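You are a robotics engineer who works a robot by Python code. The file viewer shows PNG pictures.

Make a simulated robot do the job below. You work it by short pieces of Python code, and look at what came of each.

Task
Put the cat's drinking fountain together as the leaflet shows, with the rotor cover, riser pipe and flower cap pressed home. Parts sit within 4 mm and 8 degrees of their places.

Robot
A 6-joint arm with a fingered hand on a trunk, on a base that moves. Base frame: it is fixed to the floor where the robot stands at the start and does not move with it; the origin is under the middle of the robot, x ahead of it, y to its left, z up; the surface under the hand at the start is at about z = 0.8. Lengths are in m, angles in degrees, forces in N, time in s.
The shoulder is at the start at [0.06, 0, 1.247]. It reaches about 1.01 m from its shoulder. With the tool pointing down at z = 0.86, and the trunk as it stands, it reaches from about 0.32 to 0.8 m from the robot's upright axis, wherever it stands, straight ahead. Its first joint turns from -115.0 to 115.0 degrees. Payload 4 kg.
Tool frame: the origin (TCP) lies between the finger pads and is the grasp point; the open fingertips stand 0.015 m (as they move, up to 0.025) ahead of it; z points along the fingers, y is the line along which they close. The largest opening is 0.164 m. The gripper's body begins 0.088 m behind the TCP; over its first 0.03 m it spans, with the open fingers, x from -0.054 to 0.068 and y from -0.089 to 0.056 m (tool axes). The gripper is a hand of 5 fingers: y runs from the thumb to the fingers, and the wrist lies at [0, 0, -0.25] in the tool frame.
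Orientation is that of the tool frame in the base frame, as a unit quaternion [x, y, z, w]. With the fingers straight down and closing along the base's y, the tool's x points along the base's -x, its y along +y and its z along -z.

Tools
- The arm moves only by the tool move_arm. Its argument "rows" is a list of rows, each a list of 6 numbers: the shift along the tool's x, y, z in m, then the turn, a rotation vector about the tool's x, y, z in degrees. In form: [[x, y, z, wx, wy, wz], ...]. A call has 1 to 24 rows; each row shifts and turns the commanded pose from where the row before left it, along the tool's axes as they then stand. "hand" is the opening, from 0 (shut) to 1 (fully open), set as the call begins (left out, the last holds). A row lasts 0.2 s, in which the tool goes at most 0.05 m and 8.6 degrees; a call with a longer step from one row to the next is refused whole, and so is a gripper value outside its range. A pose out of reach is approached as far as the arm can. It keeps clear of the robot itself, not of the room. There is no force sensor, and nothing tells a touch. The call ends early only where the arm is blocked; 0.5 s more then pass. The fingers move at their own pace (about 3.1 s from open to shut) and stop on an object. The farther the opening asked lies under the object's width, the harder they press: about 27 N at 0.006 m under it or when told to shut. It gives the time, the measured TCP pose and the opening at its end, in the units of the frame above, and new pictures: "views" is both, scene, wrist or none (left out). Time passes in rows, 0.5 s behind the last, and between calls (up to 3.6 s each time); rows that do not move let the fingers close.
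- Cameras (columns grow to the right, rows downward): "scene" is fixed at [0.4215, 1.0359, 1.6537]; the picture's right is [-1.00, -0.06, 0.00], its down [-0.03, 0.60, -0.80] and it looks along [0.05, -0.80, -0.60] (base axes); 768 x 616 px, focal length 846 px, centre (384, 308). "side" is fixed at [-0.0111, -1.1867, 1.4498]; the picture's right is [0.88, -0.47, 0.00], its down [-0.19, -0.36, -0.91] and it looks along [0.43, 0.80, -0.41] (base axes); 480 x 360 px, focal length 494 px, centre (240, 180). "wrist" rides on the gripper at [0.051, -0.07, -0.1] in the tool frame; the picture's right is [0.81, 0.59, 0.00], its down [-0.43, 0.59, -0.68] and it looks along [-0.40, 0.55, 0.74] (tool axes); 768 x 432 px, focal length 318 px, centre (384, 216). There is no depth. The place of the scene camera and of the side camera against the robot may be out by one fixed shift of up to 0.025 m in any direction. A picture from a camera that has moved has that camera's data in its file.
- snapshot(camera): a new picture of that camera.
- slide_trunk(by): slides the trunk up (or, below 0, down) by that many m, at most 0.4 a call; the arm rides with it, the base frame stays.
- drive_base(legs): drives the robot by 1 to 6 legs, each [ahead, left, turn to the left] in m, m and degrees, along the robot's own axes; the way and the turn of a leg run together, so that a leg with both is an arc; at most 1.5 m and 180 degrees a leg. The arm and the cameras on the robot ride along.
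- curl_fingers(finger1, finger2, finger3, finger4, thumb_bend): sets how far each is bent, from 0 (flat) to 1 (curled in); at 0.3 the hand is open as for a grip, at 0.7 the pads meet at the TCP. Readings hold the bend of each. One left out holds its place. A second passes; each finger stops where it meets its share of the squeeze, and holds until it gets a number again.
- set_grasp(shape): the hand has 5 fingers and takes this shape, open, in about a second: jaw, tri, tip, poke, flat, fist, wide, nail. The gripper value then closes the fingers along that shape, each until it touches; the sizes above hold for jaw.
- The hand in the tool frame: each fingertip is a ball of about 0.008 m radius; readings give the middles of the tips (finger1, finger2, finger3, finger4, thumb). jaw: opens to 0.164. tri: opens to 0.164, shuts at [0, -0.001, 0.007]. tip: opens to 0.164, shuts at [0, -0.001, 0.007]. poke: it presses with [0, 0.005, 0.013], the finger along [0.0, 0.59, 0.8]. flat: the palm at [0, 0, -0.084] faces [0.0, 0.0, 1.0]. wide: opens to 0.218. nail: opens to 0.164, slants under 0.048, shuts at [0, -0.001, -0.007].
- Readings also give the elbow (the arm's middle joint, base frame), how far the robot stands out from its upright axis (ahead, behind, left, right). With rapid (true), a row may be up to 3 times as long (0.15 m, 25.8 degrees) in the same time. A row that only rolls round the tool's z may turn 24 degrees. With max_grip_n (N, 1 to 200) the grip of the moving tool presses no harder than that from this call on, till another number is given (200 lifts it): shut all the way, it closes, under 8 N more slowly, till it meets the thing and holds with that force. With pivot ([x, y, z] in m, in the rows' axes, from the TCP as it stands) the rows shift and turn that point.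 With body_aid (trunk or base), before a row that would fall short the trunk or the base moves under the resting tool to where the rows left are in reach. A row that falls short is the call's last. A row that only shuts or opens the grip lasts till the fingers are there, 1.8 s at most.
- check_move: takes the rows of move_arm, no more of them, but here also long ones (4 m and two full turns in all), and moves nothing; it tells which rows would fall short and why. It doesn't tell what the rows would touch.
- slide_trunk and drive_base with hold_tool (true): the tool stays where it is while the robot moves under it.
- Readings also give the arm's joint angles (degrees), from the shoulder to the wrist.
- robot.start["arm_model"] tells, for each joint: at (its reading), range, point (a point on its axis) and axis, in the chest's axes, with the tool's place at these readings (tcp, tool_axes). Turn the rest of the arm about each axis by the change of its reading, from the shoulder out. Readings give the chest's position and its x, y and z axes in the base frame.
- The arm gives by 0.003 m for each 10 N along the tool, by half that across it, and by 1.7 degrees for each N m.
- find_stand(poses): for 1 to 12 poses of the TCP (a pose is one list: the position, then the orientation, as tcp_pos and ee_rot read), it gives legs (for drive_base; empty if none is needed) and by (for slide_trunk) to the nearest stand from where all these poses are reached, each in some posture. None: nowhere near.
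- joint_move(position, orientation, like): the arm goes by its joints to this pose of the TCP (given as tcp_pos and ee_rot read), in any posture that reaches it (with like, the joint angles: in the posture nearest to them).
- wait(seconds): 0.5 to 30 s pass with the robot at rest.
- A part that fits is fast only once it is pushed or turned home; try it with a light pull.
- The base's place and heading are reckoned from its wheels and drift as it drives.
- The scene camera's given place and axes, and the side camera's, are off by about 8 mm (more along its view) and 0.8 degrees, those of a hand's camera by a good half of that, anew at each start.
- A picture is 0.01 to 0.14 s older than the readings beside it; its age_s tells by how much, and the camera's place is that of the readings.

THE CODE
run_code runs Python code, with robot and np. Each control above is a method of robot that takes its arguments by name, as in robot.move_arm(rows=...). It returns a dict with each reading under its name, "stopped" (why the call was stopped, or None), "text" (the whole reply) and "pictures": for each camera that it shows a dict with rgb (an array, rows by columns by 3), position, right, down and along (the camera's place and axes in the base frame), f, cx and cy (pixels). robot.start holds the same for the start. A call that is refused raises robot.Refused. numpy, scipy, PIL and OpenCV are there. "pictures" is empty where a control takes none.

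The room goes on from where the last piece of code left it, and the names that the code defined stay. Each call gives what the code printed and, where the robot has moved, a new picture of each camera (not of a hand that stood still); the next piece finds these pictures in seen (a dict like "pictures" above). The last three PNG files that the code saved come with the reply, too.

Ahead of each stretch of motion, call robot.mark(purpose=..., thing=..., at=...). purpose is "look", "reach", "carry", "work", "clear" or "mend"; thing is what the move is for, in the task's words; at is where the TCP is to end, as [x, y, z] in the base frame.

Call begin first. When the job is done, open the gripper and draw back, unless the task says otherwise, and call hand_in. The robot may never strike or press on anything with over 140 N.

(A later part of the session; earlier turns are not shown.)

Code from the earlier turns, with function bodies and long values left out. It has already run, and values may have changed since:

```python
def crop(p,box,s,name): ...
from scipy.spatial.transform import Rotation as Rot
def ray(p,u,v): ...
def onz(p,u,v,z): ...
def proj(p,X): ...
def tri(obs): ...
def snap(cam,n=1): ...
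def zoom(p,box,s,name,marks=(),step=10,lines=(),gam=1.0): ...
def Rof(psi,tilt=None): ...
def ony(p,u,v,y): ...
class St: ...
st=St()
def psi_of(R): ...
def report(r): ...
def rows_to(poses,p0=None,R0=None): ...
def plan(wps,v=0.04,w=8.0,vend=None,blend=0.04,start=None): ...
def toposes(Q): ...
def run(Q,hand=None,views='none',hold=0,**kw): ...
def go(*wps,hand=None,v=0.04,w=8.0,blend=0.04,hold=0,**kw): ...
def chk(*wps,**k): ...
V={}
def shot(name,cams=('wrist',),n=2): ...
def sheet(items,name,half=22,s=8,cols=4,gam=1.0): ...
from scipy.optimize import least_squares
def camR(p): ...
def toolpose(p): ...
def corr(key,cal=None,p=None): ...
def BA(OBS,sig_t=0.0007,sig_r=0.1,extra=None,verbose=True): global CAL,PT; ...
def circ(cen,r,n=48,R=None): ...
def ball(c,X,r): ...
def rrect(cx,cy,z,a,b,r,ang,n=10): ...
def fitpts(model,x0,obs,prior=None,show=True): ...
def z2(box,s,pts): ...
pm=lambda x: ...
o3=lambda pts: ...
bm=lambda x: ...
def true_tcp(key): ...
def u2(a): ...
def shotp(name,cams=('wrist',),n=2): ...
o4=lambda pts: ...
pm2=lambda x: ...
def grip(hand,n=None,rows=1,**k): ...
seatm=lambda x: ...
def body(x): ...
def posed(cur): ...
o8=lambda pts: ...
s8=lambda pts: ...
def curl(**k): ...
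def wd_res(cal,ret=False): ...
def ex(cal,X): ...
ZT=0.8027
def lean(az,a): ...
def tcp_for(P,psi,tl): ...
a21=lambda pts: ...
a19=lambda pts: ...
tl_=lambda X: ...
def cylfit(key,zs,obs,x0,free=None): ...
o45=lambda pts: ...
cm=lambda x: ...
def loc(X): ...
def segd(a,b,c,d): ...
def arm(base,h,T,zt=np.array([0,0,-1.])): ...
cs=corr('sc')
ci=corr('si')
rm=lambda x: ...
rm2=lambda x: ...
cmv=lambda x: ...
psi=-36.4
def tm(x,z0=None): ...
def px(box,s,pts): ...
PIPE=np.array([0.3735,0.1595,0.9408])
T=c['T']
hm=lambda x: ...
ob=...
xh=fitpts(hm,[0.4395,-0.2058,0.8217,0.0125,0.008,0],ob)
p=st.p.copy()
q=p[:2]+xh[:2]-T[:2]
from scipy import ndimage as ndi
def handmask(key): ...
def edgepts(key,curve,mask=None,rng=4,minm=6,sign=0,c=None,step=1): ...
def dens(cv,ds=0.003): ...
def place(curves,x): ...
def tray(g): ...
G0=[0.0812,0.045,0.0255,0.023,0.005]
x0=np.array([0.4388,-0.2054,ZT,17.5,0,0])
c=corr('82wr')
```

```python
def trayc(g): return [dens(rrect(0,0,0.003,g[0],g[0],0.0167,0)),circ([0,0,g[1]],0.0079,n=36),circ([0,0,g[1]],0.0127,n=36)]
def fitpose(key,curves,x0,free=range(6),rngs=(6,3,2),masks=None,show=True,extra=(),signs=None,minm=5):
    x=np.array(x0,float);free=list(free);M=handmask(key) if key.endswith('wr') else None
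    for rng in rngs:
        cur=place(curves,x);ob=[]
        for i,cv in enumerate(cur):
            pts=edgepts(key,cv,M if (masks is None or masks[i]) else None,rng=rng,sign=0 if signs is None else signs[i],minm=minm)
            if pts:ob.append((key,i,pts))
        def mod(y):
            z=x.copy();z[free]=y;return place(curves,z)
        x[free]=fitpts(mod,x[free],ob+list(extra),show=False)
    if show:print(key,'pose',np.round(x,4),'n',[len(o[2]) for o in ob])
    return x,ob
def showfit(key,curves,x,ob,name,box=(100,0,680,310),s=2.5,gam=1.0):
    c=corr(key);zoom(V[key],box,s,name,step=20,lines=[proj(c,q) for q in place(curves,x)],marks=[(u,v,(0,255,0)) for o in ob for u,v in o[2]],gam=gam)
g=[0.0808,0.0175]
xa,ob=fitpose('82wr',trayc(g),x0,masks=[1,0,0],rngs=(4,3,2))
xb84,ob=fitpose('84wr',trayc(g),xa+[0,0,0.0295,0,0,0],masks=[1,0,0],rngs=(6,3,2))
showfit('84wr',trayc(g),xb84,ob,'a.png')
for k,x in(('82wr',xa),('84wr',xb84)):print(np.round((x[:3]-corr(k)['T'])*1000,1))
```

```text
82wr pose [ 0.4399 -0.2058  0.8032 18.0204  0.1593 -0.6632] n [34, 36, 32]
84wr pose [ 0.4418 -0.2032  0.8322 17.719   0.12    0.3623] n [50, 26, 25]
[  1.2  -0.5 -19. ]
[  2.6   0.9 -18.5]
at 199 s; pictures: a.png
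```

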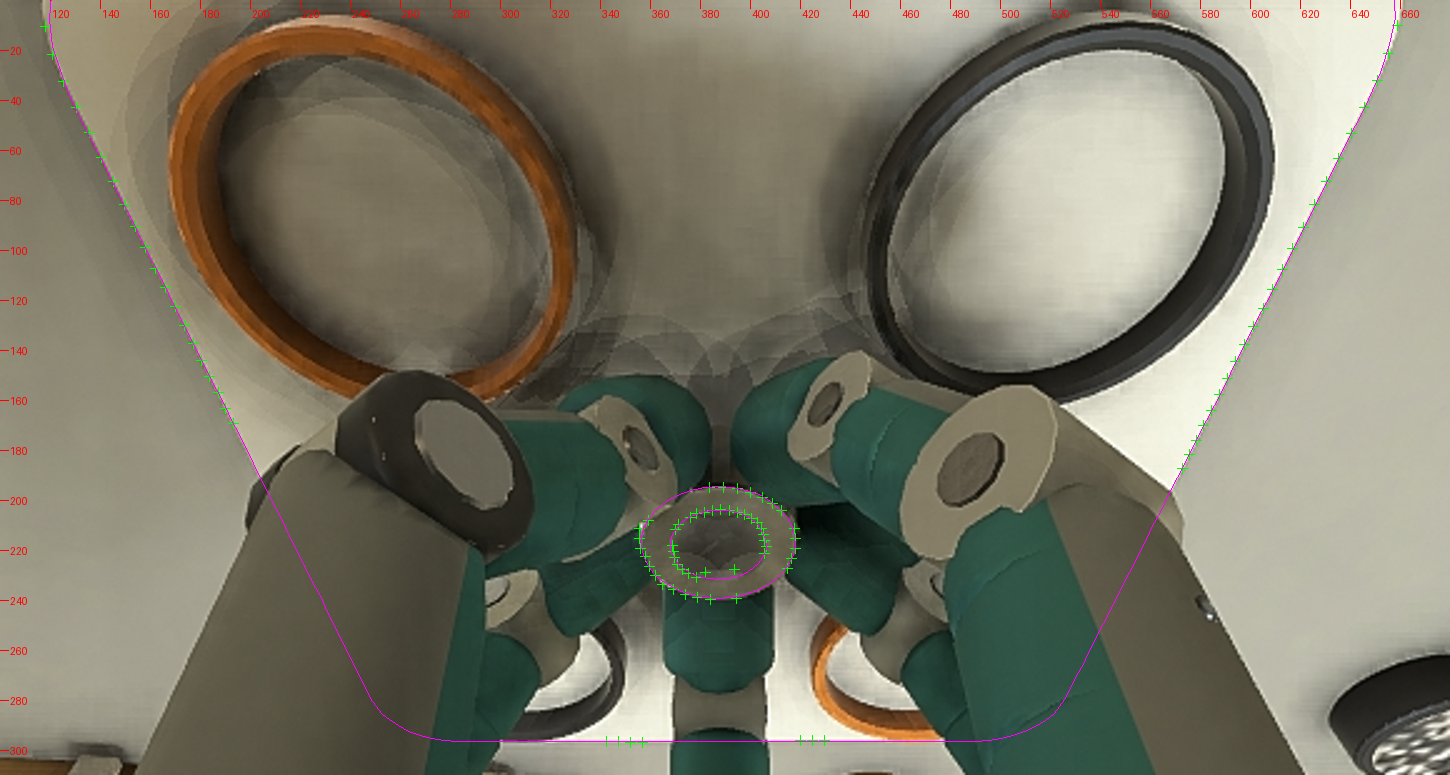

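```python
p=st.p.copy()
wp=[(0.46,-0.19,0.92,psi),(0.49,-0.08,0.975,psi),(0.465,0.05,0.98,psi),(0.3721,0.1588,0.976,psi),(0.3721,0.1588,0.970,psi)]
chk(*wp,blend=0.05,v=0.035)
go(*wp,blend=0.05,v=0.035)
shotp('85',('wrist','scene','side'),n=3)
xs,ob=fitpose('85wr',trayc(g),np.r_[corr('85wr')['T']+(xb84[:3]-corr('84wr')['T']),xb84[3:]],masks=[1,0,0],rngs=(6,3,2))
print(np.round((xs[:3]-corr('85wr')['T'])*1000,1), 'vs pipe',np.round((xs[:3]-PIPE)*1000,1))
zoom(V['85si'],(85,95,200,200),8,'b.png',lines=[proj(ci,q) for q in place(trayc(g),xs)])
zoom(V['85sc'],(375,280,545,440),6,'c.png',lines=[proj(cs,q) for q in place(trayc(g),xs)])
```

```text
15 every row is in reach
fingertips at the last pose, as now bent (base frame): [[0.356, 0.165, 0.963], [0.371, 0.176, 0.964], [0.388, 0.164, 0.963], [0.382, 0.144, 0.964], [0.362, 0.146, 0.964]]
t 203.1 tcp [0.3718, 0.1595, 0.9715] err mm [-0.3  0.7  1.5] rot err [-0.14 -0.07  0.15] w 0.0197 stop None
85 true [0.371  0.1595 0.9707] off mm [-1.1  0.7  0.7] rot [-0.14 -0.04  0.18] tips [[16.1, -4.4, 6.2], [11.1, 15.0, 6.2], [-10.5, 14.9, 7.0], [-17.1, -5.4, 6.3], [0.3, -15.8, 6.3]]
85wr pose [ 0.3741  0.1611  0.9523 18.86   -0.3565  0.7726] n [44, 36, 33]
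[  3.2   1.5 -18.4] vs pipe [ 0.6  1.6 11.5]
at 203 s; pictures: scene, wrist, side, b.png, c.png
```

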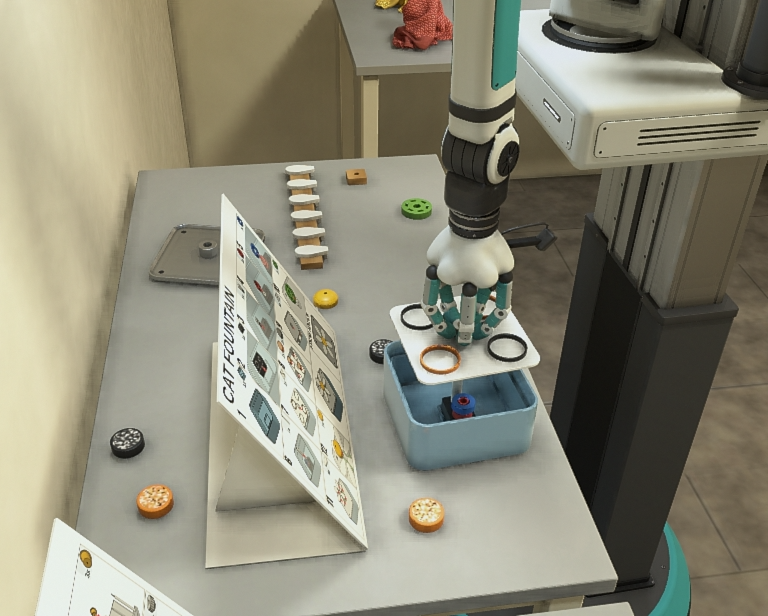

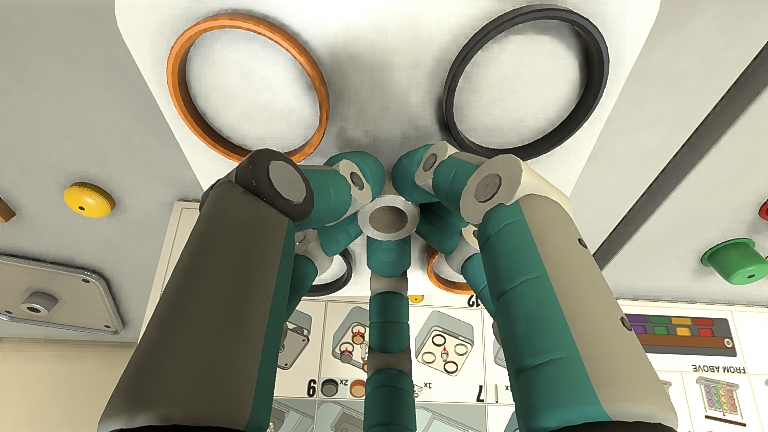

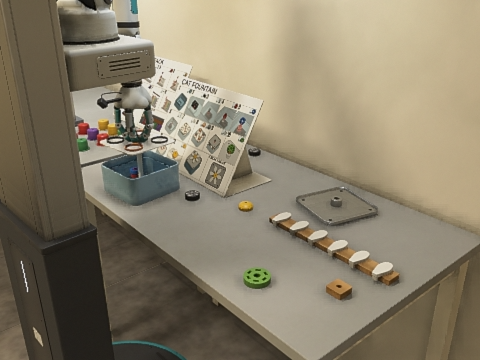

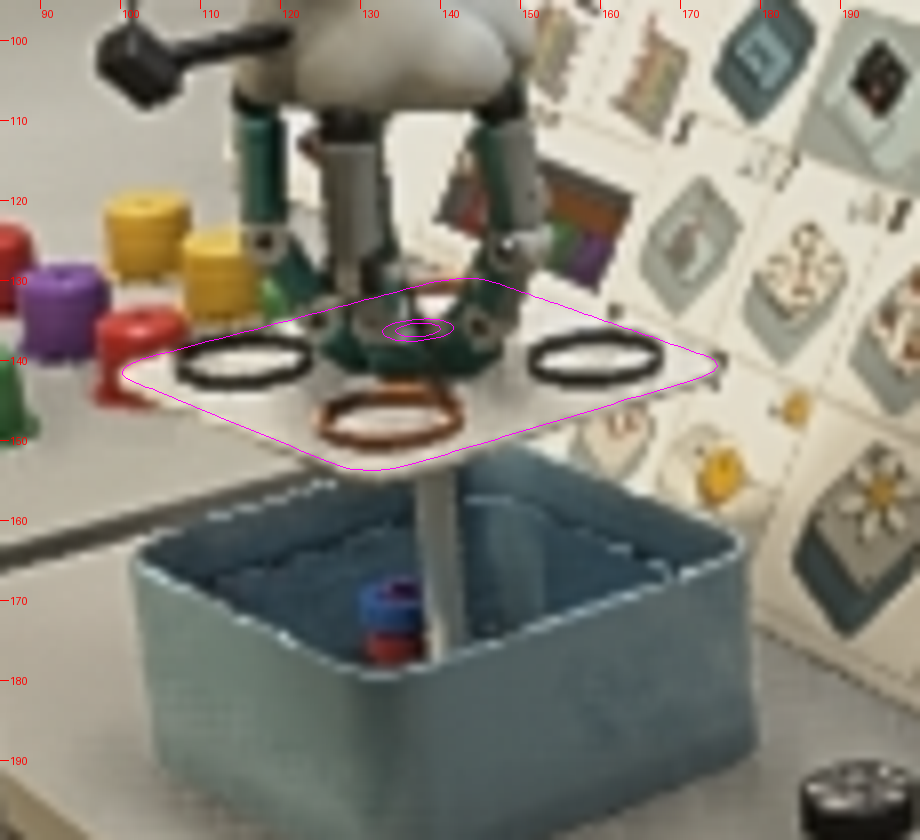

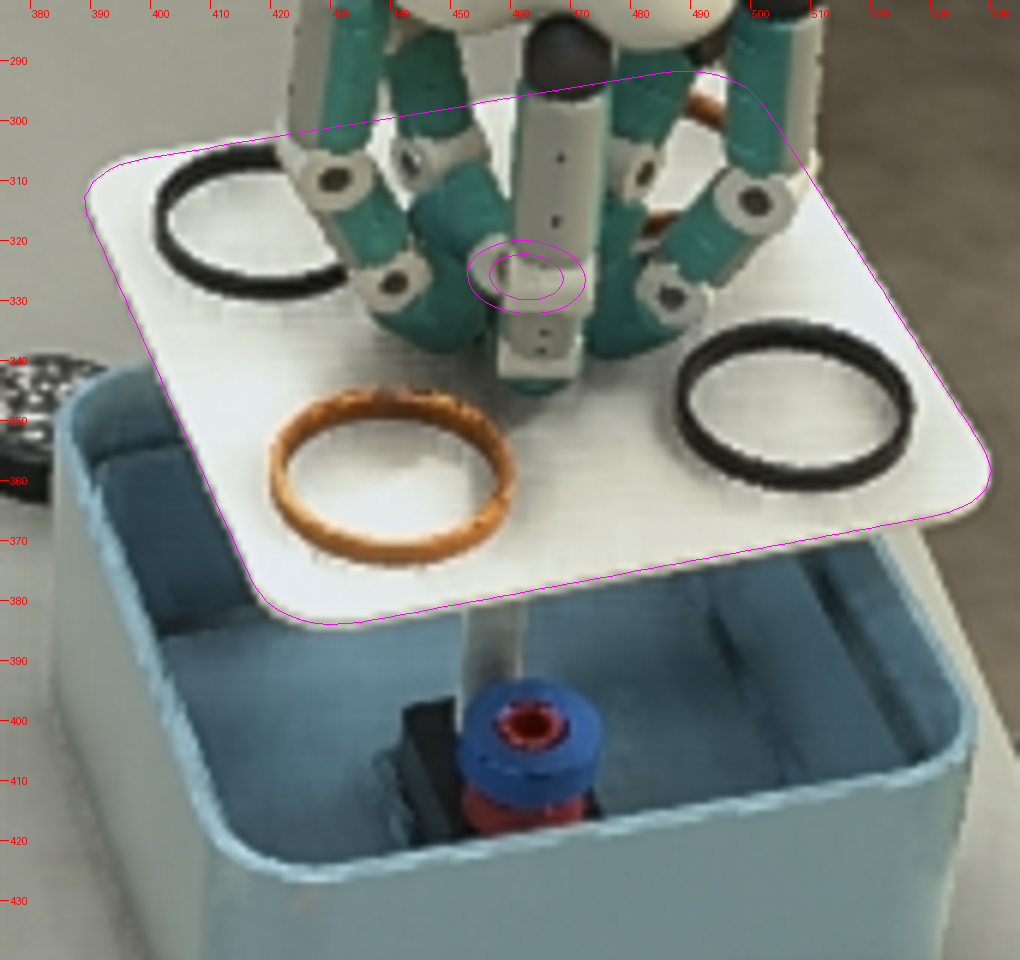

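```python
import cv2
def match(ka,kb,u,v,h=12,s=12,guess=None):
    A=cv2.cvtColor(V[ka]['rgb'],cv2.COLOR_RGB2GRAY).astype(np.float32);Bm=cv2.cvtColor(V[kb]['rgb'],cv2.COLOR_RGB2GRAY).astype(np.float32)
    k=4;g_=(u,v) if guess is None else guess
    t=cv2.getRectSubPix(A,(2*h,2*h),(float(u-.5),float(v-.5)));w=cv2.getRectSubPix(Bm,(2*(h+s),2*(h+s)),(float(g_[0]-.5),float(g_[1]-.5)))
    r=cv2.matchTemplate(cv2.resize(w,None,fx=k,fy=k,interpolation=cv2.INTER_CUBIC),cv2.resize(t,None,fx=k,fy=k,interpolation=cv2.INTER_CUBIC),cv2.TM_CCOEFF_NORMED)
    _,m,_,l=cv2.minMaxLoc(r);return np.array([g_[0]+l[0]/k-s,g_[1]+l[1]/k-s]),m
LP0=PT['lBR'];LN=np.cross(PT['lBL']-PT['lBR'],PT['lTR']-PT['lBR']);LN/=np.linalg.norm(LN)
def onleaf(c,u,v):
    o,d=ray(c,u,v);return o+d*((LP0-o)@LN)/(d@LN)
def relcam(ka,kb,feats,show=True):
    ca=corr(ka);cb=corr(kb);X=[];U=[]
    for u,v,z in feats:
        P=onleaf(ca,u,v) if z=='L' else onz(ca,u,v,z)
        q,m=match(ka,kb,u,v,guess=proj(cb,P))
        if m>0.75:X.append(P);U.append(q)
    X=np.array(X);U=np.array(U)
    def cam(x):
        q=dict(cb);R=Rot.from_rotvec(x[3:]);q['position']=cb['T']+x[:3]+R.apply(cb['position']-cb['T'])
        for n in('right','down','along'):q[n]=R.apply(cb[n])
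        return q
    s=least_squares(lambda x:np.r_[((proj(cam(x),X)-U)/0.2).ravel(),x[:3]/0.0012,x[3:]/np.radians(0.1)],np.zeros(6),x_scale=0.001,loss='soft_l1',f_scale=2)
    sd=np.sqrt(np.diag(np.linalg.inv(s.jac.T@s.jac)))
    if show:print('n',len(X),'dT mm',np.round(s.x[:3]*1000,2),'+-',np.round(sd[:3]*1000,2),'rot',np.round(np.degrees(s.x[3:]),2),'res',np.round(np.abs(proj(cam(s.x),X)-U).mean(),2))
    return s.x
F=[(90,197,0.815),(39,300,0.825),(85,277,0.81),(735,258,0.83),(700,328,0.85),(440,352,'L'),(462,345,'L'),(350,350,'L'),(330,383,'L'),(313,383,'L'),(480,388,'L'),(435,386,'L'),(295,340,'L')]
dx=relcam('80wr','85wr',F)
print('tray vs pipe (80 frame)',np.round((xs[:3]+dx[:3]-np.array([0.3731,0.1594,0.9408]))*1000,1))
# fixed cameras
for k,cc in(('85sc',cs),('85si',ci)):
    x_,ob=fitpose(k,trayc(g)[:1],xs,free=[0,1,3] if k=='85sc' else [0,2],rngs=(2,1.5),minm=15)
sheet([('81sc',461,342),('81si',138,147)],'a.png',half=15,s=14,cols=2,gam=1)
print(proj(cs,PIPE),proj(ci,PIPE))
```

```text
n 13 dT mm [-0.5  -0.67  0.29] +- [0.15 0.13 0.22] rot [ 0.04 -0.02  0.01] res 0.09
tray vs pipe (80 frame) [ 0.5  1.  11.8]
85sc pose [ 0.3732  0.1625  0.9523 18.3842 -0.3565  0.7726] n [165]
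85si pose [ 0.3732  0.1611  0.9508 18.86   -0.3565  0.7726] n [143]
Traceback (most recent call last):
  File "code124", line 32, in <module>
    sheet([('81sc',461,342),('81si',138,147)],'a.png',half=15,s=14,cols=2,gam=1)
    ~~~~~^^^^^^^^^^^^^^^^^^^^^^^^^^^^^^^^^^^^^^^^^^^^^^^^^^^^^^^^^^^^^^^^^^^^^^^
  File "code6", line 10, in sheet
    k,u,v=it[:3];p=V[k] if isinstance(k,str) else k
                   ~^^^
KeyError: '81si'
at 203 s; pictures: none, as the robot has not moved
```

```python
p=st.p.copy();psi=-37.4
go((p[0]-0.0002,p[1]-0.001,0.964,psi),(p[0]-0.0002,p[1]-0.001,0.952,psi),v=0.004,blend=0.002)
shotp('86',('wrist','scene','side'),n=2)
xs2,ob=fitpose('86wr',trayc(g),np.r_[corr('86wr')['T']+(xs[:3]-corr('85wr')['T']),xs[3]-1,xs[4:]],masks=[1,0,0],rngs=(6,3,2))
print(np.round((xs2[:3]-corr('86wr')['T'])*1000,1), 'vs pipe',np.round((xs2[:3]-PIPE)*1000,1))
sheet([('85wr',388,210),('86wr',388,210)],'a.png',half=40,s=7,cols=2,gam=1)
```

```text
t 204.5 tcp [0.3719, 0.1571, 0.9511] err mm [ 0.  -0.7 -0.9] rot err [-0.36  0.    0.31] w 0.0197 stop None
86 true [0.3715 0.1568 0.9516] off mm [-0.4 -1.  -0.4] rot [-0.31 -0.    0.35] tips [[16.1, -4.4, 6.2], [11.1, 15.0, 6.2], [-10.5, 14.9, 7.0], [-17.1, -5.4, 6.3], [0.3, -15.8, 6.3]]
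86wr pose [ 0.3747  0.1583  0.9332 17.9096 -0.4543  0.8584] n [42, 36, 30]
[  3.3   1.4 -18.4] vs pipe [ 1.2 -1.2 -7.6]
at 205 s; pictures: scene, wrist, side, a.png
```

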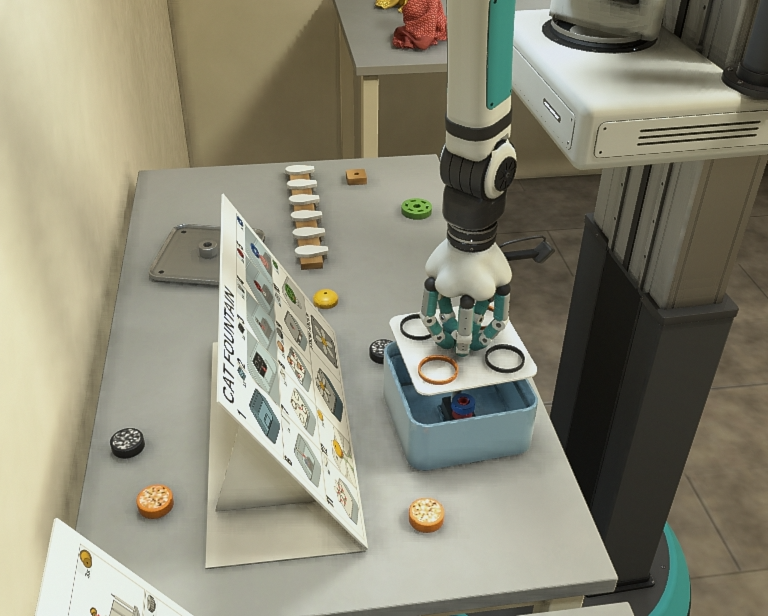

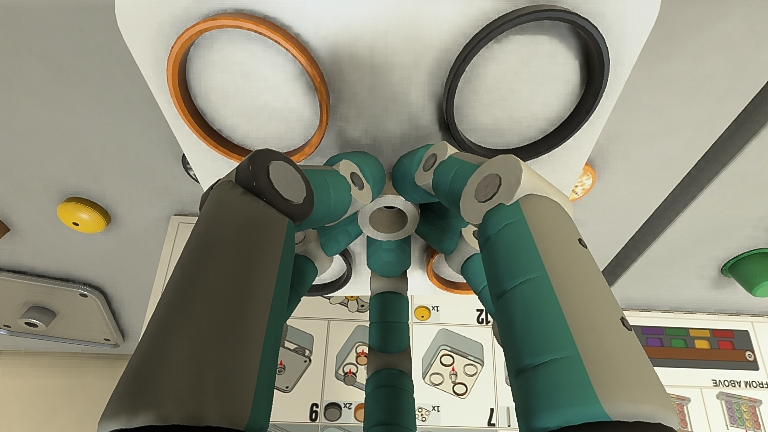

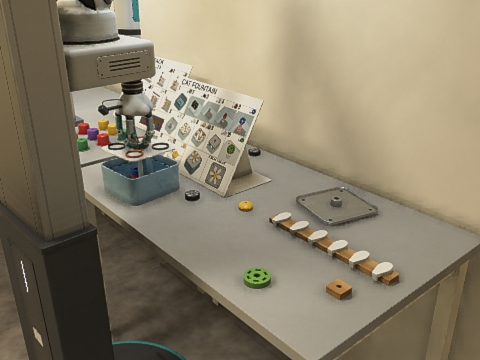

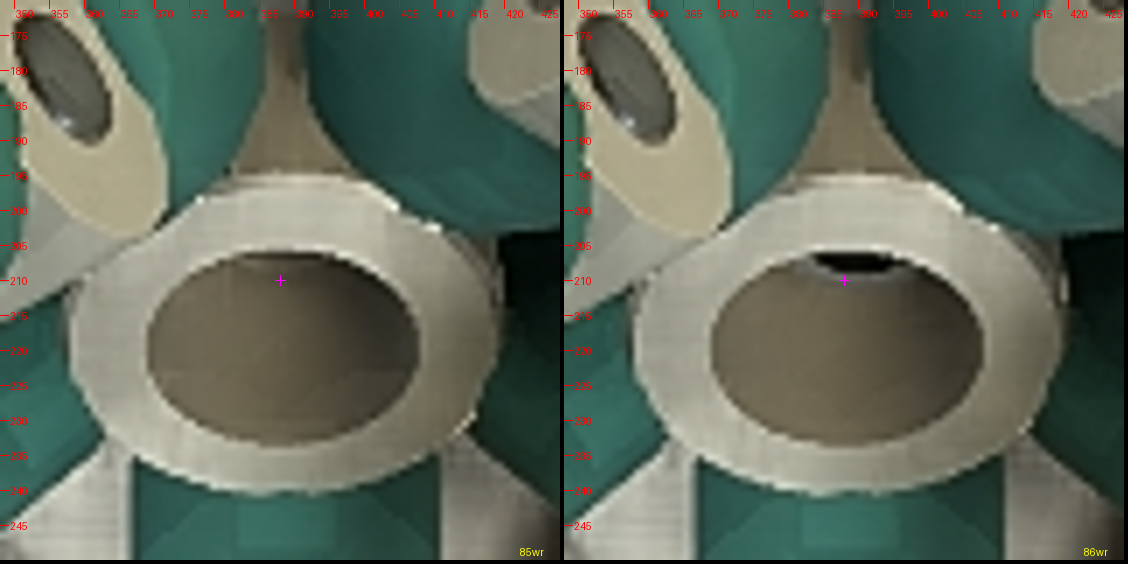

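```python
p=st.p.copy();psi=-37.6
go((p[0]-0.0002,p[1]+0.0004,0.94,psi),(p[0]-0.0002,p[1]+0.0004,0.909,psi),v=0.012,blend=0.002)
shotp('87',('wrist','scene','side'),n=2)
xs3,ob=fitpose('87wr',trayc(g),np.r_[corr('87wr')['T']+(xs2[:3]-corr('86wr')['T']),xs2[3]-.2,xs2[4:]],masks=[1,0,0],rngs=(3,2))
print(np.round((xs3[:3]-corr('87wr')['T'])*1000,1), 'vs pipe',np.round((xs3[:3]-PIPE)*1000,1))
zoom(V['87wr'],(80,0,700,310),2.4,'a.png',step=20)
zoom(V['87sc'],(375,310,545,470),6,'c.png')
```

```text
t 205.8 tcp [0.3709, 0.1592, 0.9082] err mm [-0.8  1.  -0.8] rot err [-0.36  0.    0.04] w 0.0196 stop None
87 true [0.3707 0.1574 0.9082] off mm [-1.  -0.8 -0.8] rot [-0.44  0.12  0.01] tips [[15.5, -2.3, 6.0], [10.4, 15.2, 5.6], [-10.9, 15.0, 7.1], [-17.1, -5.4, 6.3], [0.2, -14.4, 5.9]]
87wr pose [ 0.3738  0.1586  0.8898 16.0029 -1.0116  1.3022] n [44, 24, 28]
[  3.1   1.2 -18.4] vs pipe [  0.3  -0.9 -51. ]
at 206 s; pictures: scene, wrist, side, a.png, c.png
```

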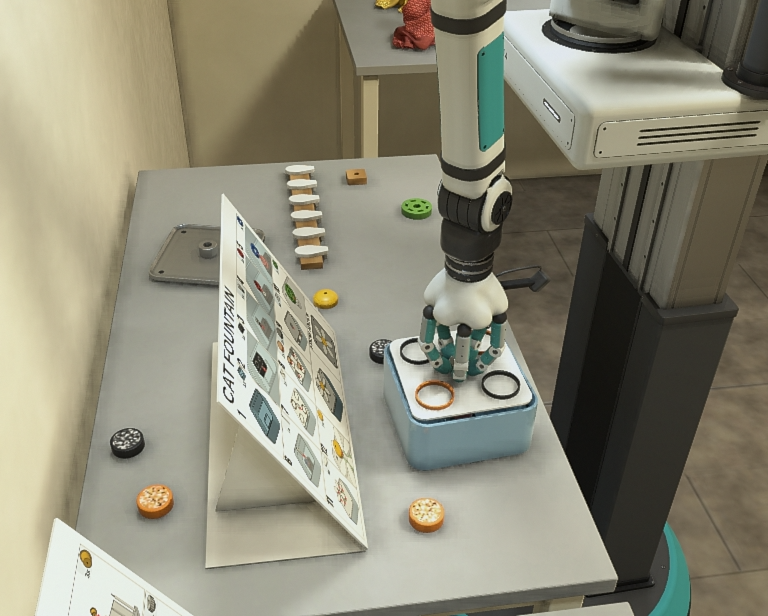

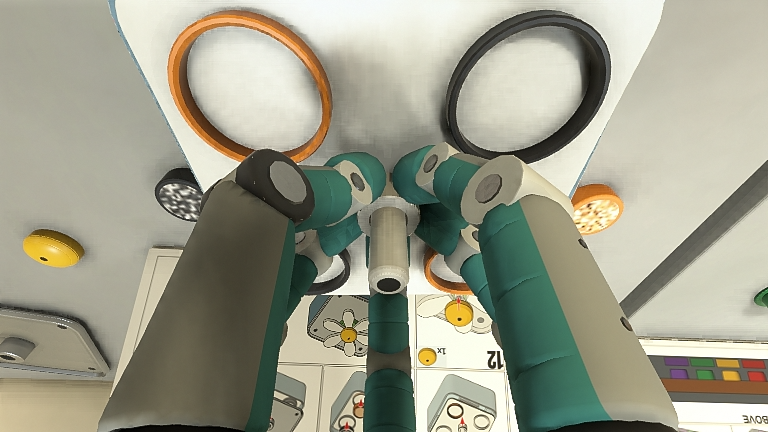

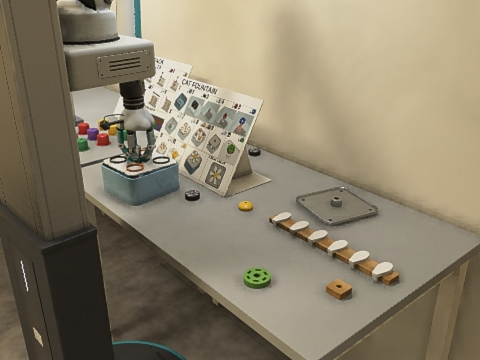

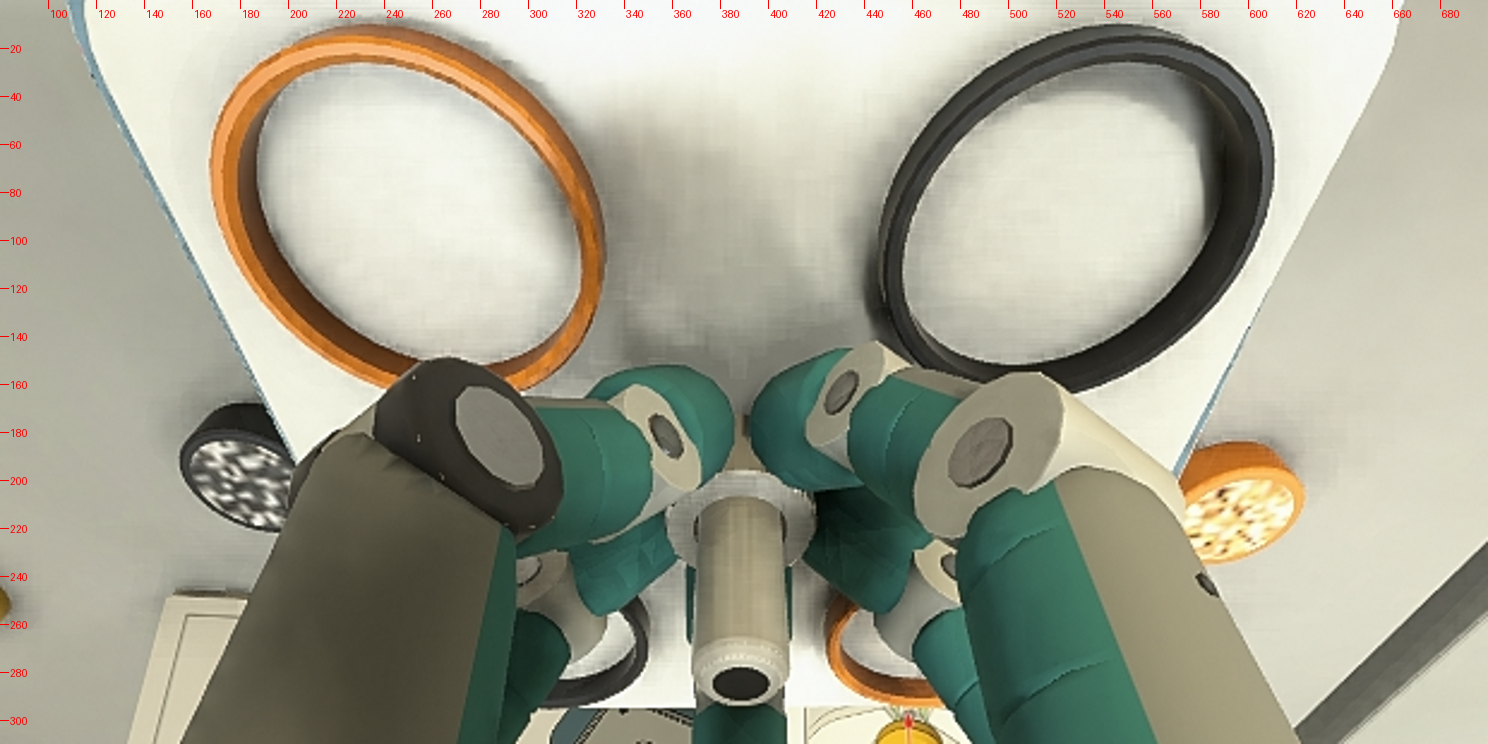

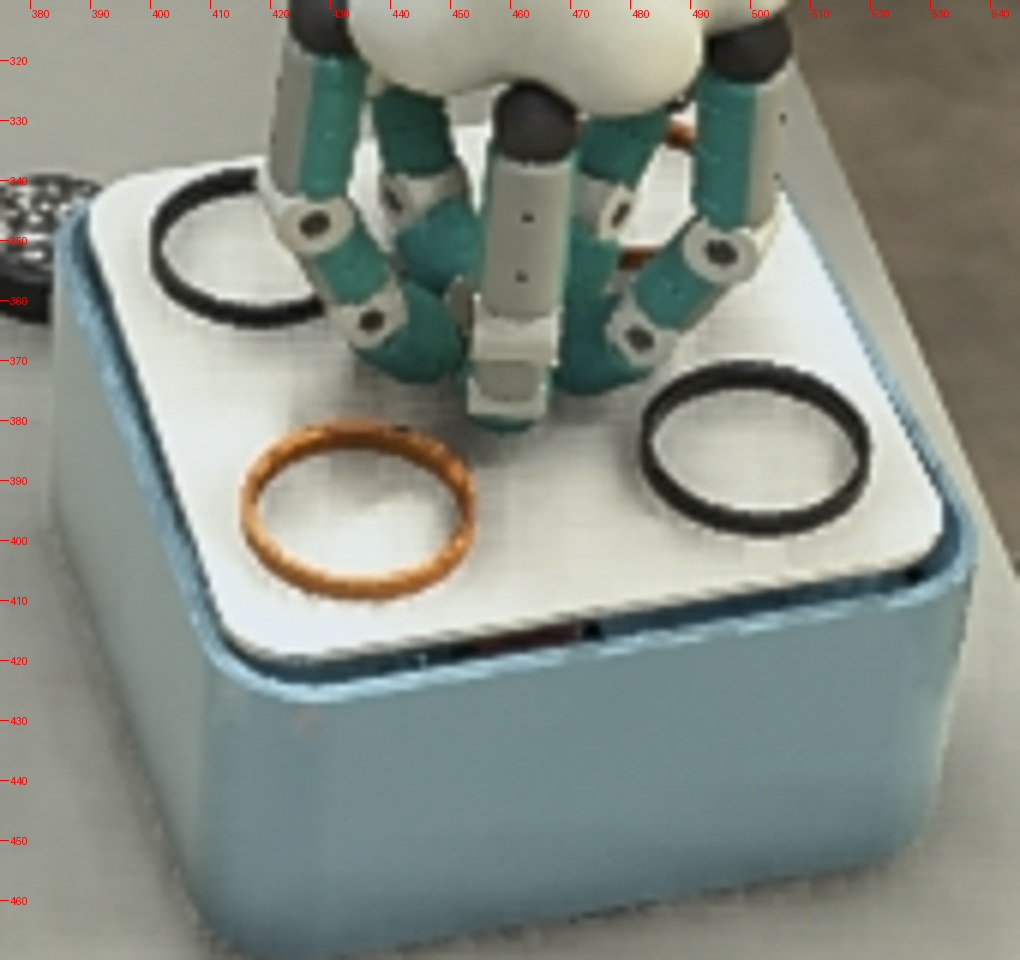

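```python
bas=lambda hw,rc:[dens(rrect(0,0,0,hw,hw,rc,0))]
xbs,ob=fitpose('81sc',bas(0.0872,0.0215),[0.3738,0.160,0.886,17.6,0,0],free=[0,1,3],rngs=(1.5,1),minm=10)
showfit('81sc',bas(0.0872,0.0215),xbs,ob,'a.png',box=(375,320,545,440),s=7)
x_,ob=fitpose('87sc',trayc(g)[:1],xs3,free=[0,1,3],rngs=(2,1.5),minm=25)
showfit('87sc',trayc(g)[:1],x_,ob,'b.png',box=(375,320,545,440),s=7)
c=corr('87wr')
print('basin outer in wrist',[loc(onz(c,u,v,0.886)) for u,v in [(109,10),(125,52),(160,116),(191,172),(596,145),(570,194)]])
print('tray edge',[loc(onz(c,u,v,0.8928)) for u,v in [(117,20),(130,52),(163.5,116),(195,172),(594.5,145),(567,194),(650,40)]])
```

```text
81sc pose [ 0.3739  0.1607  0.886  17.4481  0.      0.    ] n [160]
87sc pose [ 0.3744  0.161   0.8898 15.7574 -1.0116  1.3022] n [166]
basin outer in wrist [array([ -73.8, -115.5]), array([ -61.7, -117.5]), array([ -38.7, -117.1]), array([ -12.3, -116.5]), array([-21.8,  57.6]), array([ 4. , 56.4])]
tray edge [array([ -72.3, -109.5]), array([ -63.4, -110.7]), array([ -41.7, -110.6]), array([ -16.9, -109.7]), array([-25.9,  52. ]), array([-1.5, 50.2]), array([-62.7,  53.7])]
at 206 s; pictures: a.png, b.png
```

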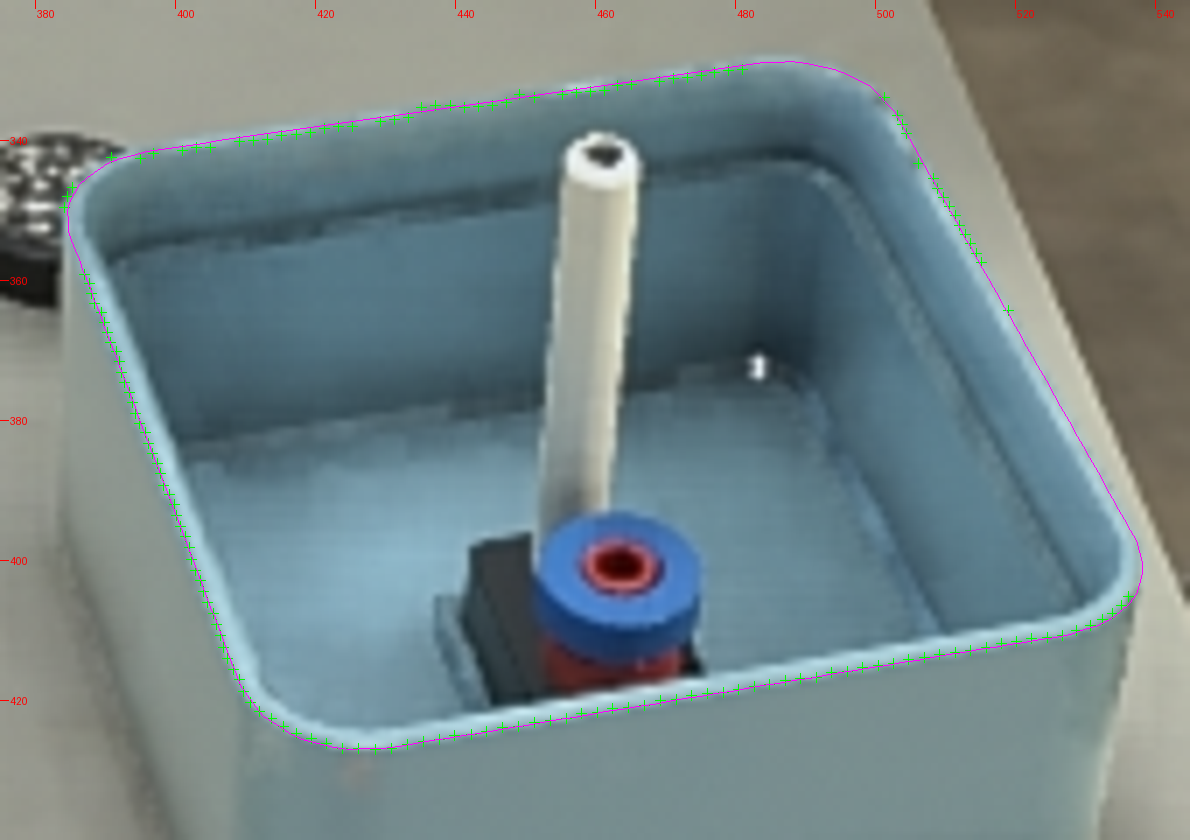

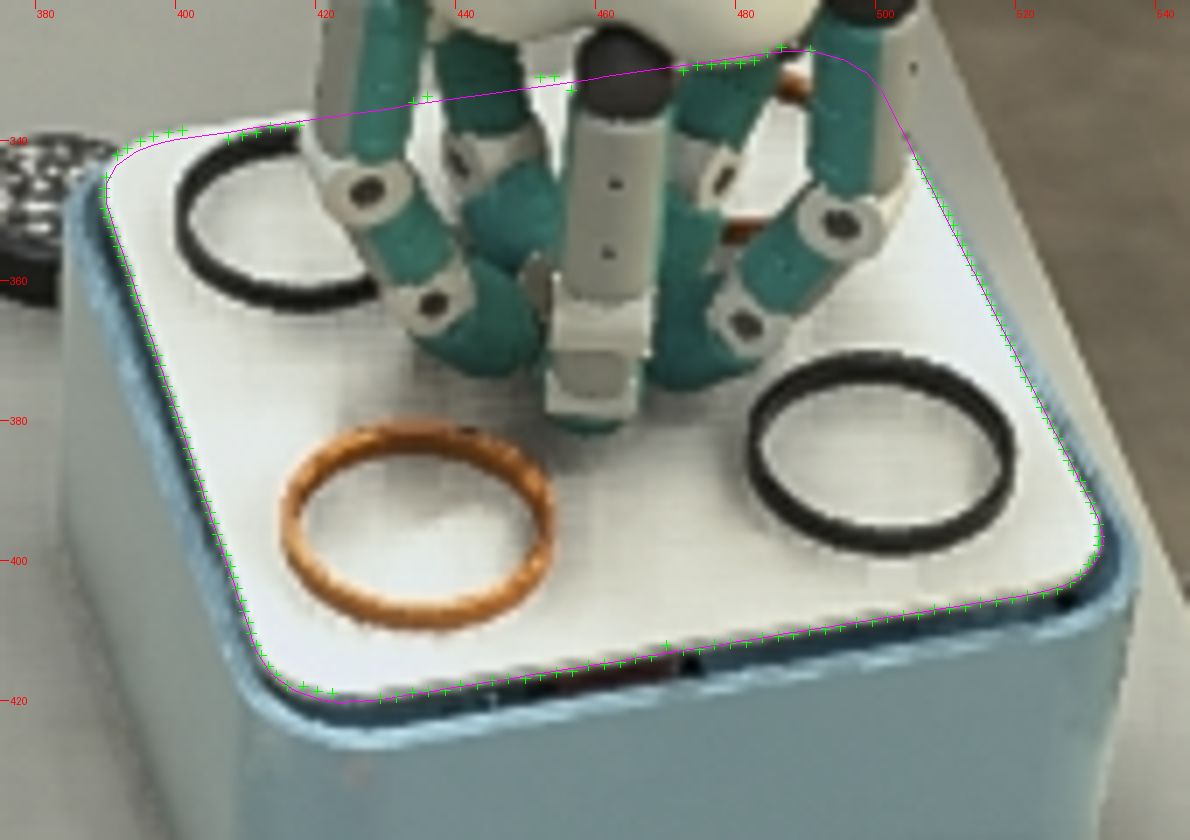

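```python
p=st.p.copy();psi=-36.0
go((p[0],p[1],0.9085,psi),(p[0],p[1],0.898,psi),v=0.004,w=1.0,blend=0.0005)
shotp('88',('wrist','scene'),n=2)
xs4,ob=fitpose('88wr',trayc(g),np.r_[corr('88wr')['T']+(xs3[:3]-corr('87wr')['T']),xs3[3]+1.6,xs3[4:]],masks=[1,0,0],rngs=(3,2))
zoom(V['88sc'],(375,310,545,470),6,'c.png')
```

```text
t 207.4 tcp [0.3732, 0.1594, 0.8977] err mm [ 1.5  1.2 -0.3] rot err [-0.15  0.29 -0.25] w 0.0196 stop None
88 true [0.3706 0.1576 0.8976] off mm [-1.1 -0.6 -0.4] rot [-0.16  0.12 -0.26] tips [[15.5, -2.3, 6.0], [10.4, 15.2, 5.6], [-10.6, 14.7, 6.7], [-17.1, -4.0, 6.5], [0.8, -14.5, 5.3]]
88wr pose [ 0.3736  0.159   0.8792 17.6964 -1.2194  1.3498] n [44, 23, 23]
at 207 s; pictures: scene, wrist, side, c.png
```

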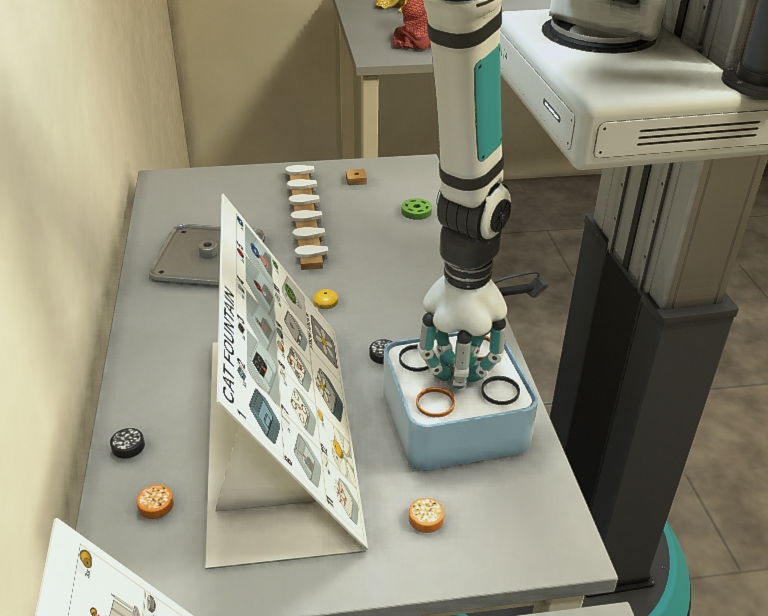

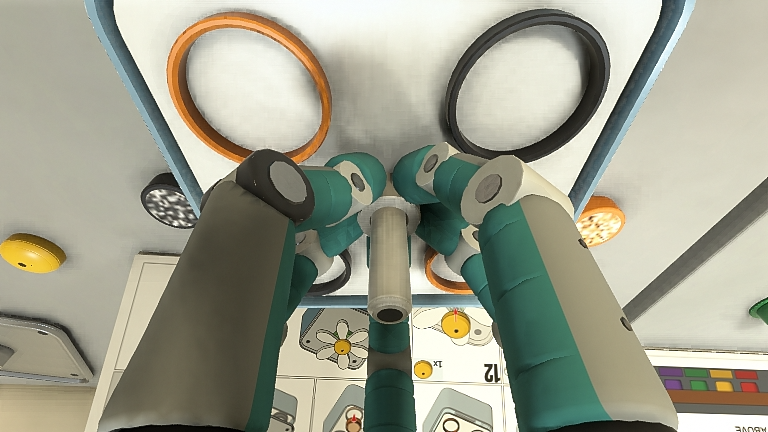

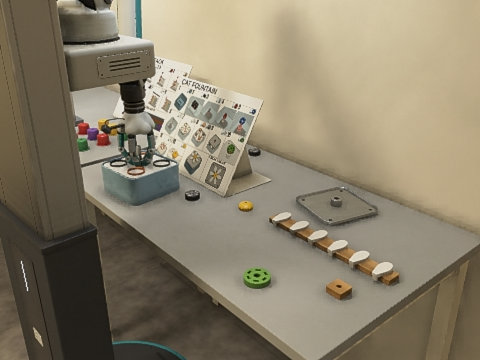

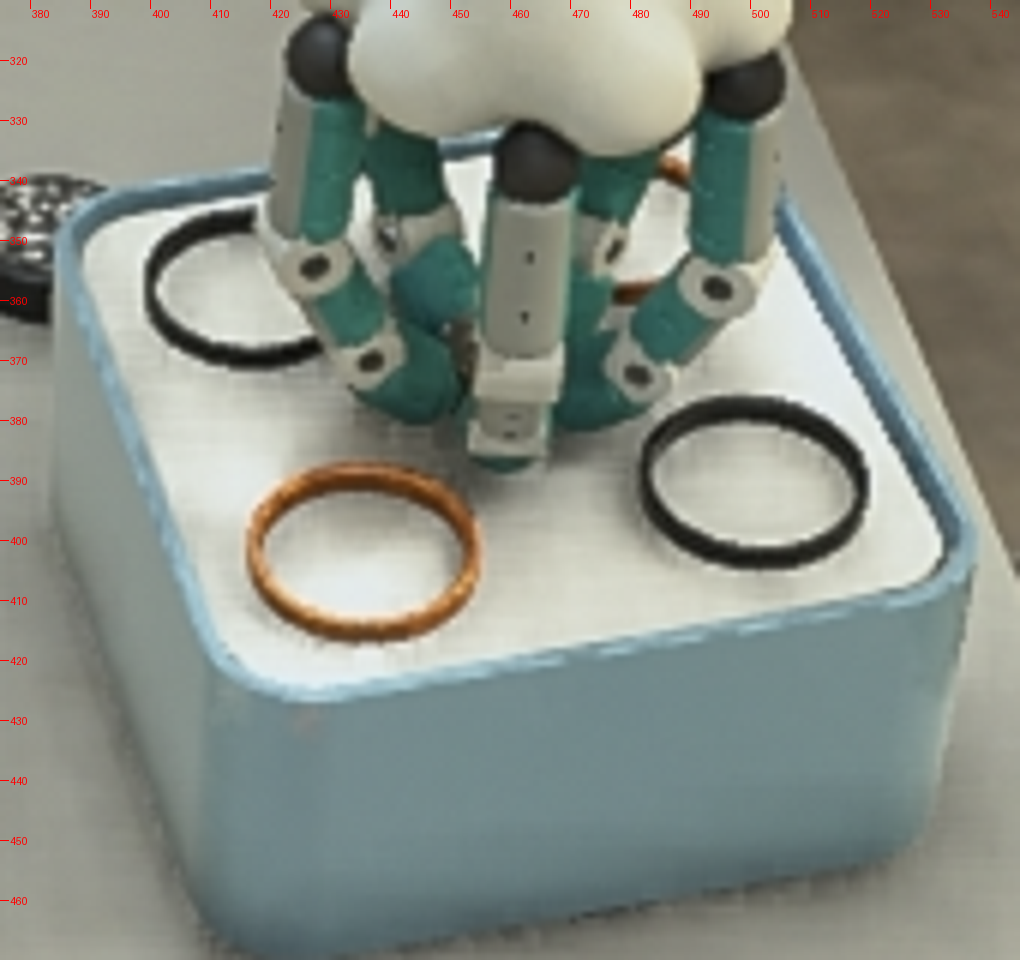

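```python
p=st.p.copy()
go((p[0],p[1],0.8825,psi),v=0.005)
shotp('89',('wrist','scene'),n=2)
xs5,ob=fitpose('89wr',trayc(g),np.r_[corr('89wr')['T']+(xs4[:3]-corr('88wr')['T']),xs4[3],xs4[4:]],masks=[1,0,0],rngs=(5,3,2))
showfit('89wr',trayc(g),xs5,ob,'a.png')
```

```text
t 208.6 tcp [0.3712, 0.1577, 0.884] err mm [-0.5 -0.5  1.5] rot err [-0.15  0.29 -0.25] w 0.0196 stop None
89 true [0.3721 0.1572 0.8837] off mm [ 0.4 -1.   1.2] rot [-0.19  0.08 -0.24] tips [[15.5, -2.3, 6.0], [10.4, 15.2, 5.6], [-10.6, 14.7, 6.7], [-17.1, -4.0, 6.5], [0.4, -14.7, 5.8]]
89wr pose [ 0.3751  0.1587  0.8653 17.5964 -1.1824  0.5069] n [47, 24, 26]
at 209 s; pictures: scene, wrist, side, a.png
```

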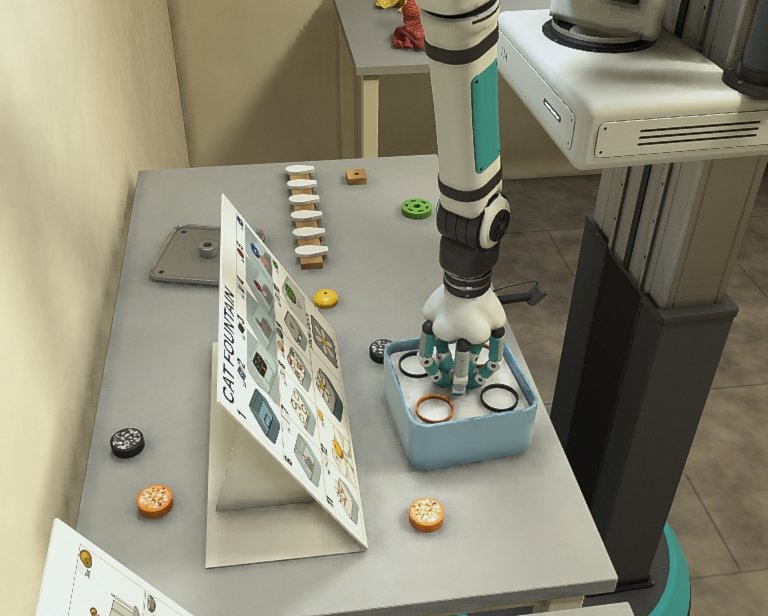

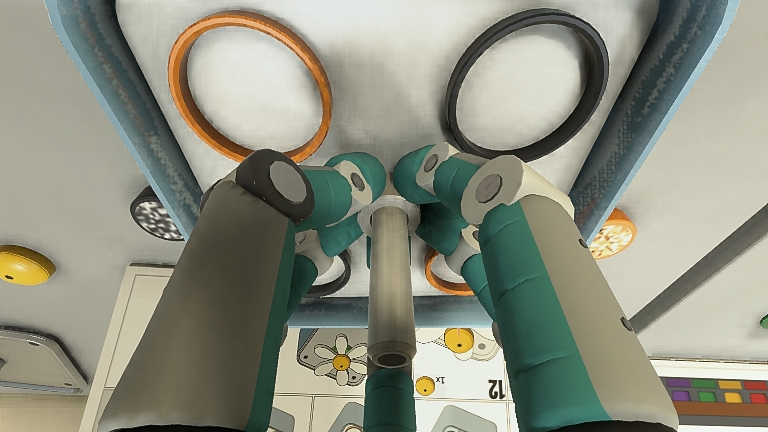

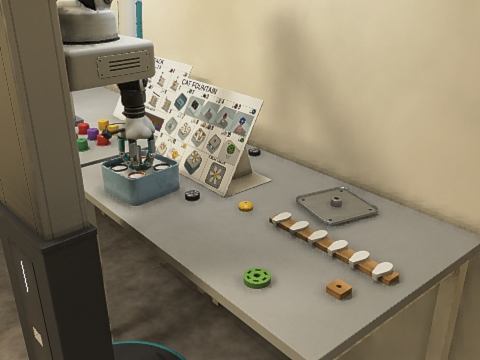

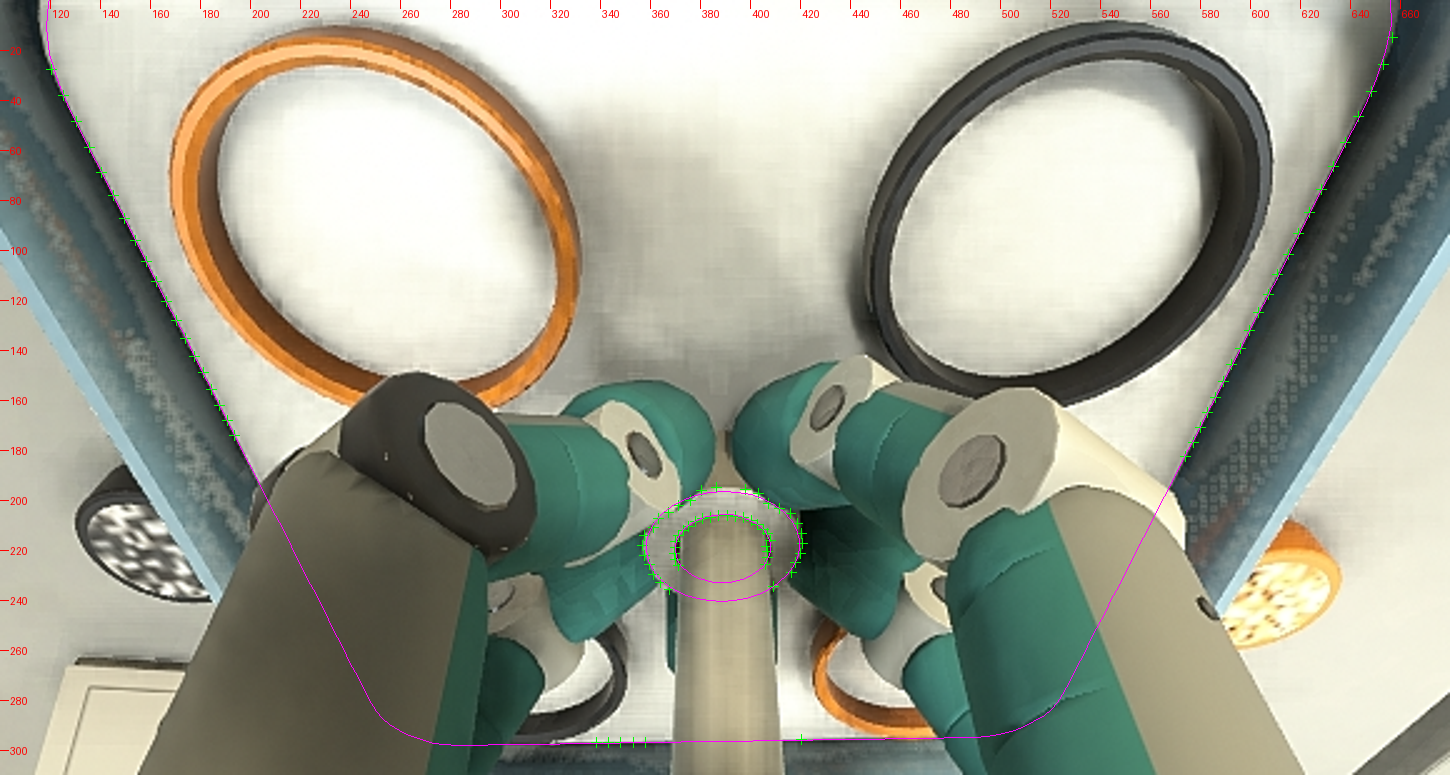

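```python
p=st.p.copy()
go((p[0],p[1],0.8812,psi),v=0.003)
robot.mark(purpose='clear',thing='filter tray',at=[p[0],p[1],0.97])
grip(0.22,10)
go((p[0]+0.001,p[1]+0.001,0.97,psi),v=0.03)
shotp('90',('wrist','scene','side'),n=3)
xT,ob=fitpose('90wr',trayc(g),[0.374,0.159,0.8635,17.6,0,0],masks=[1,1,1],rngs=(3,2),free=[0,1,2,3])
showfit('90wr',trayc(g),xT,ob,'a.png',box=(200,0,580,240),s=4)
```

```text
t 209.1 tcp [0.372, 0.1582, 0.8809] err mm [ 0.3  0.  -0.3] rot err [-0.07  0.14 -0.25] w 0.0196 stop None
t 211.0 tcp [0.3713, 0.1587, 0.8819] err mm [-0.4  0.5  0.7] rot err [-0.15  0.29 -0.25] w 0.0345 stop None
tips [[18.4, -5.6, 2.9], [11.9, 14.4, 3.1], [-12.1, 15.7, 3.5], [-17.7, -7.3, 3.6], [0.0, -18.8, 4.5]] [0.66, 0.66, 0.66, 0.66, 0.62]
t 212.5 tcp [0.3718, 0.159, 0.9698] err mm [-0.9 -0.2 -0.2] rot err [-0.07  0.14 -0.25] w 0.0355 stop None
90 true [0.3722 0.1588 0.9718] off mm [-0.5 -0.4  1.8] rot [-0.04 -0.   -0.19] tips [[25.3, -7.8, 6.5], [15.2, 20.7, 6.9], [-14.9, 20.6, 7.0], [-24.7, -8.2, 5.9], [-0.2, -25.9, 7.6]]
90wr pose [ 0.3743  0.1586  0.8649 17.9173  0.      0.    ] n [52, 23, 29]
at 213 s; pictures: scene, wrist, side, a.png
```

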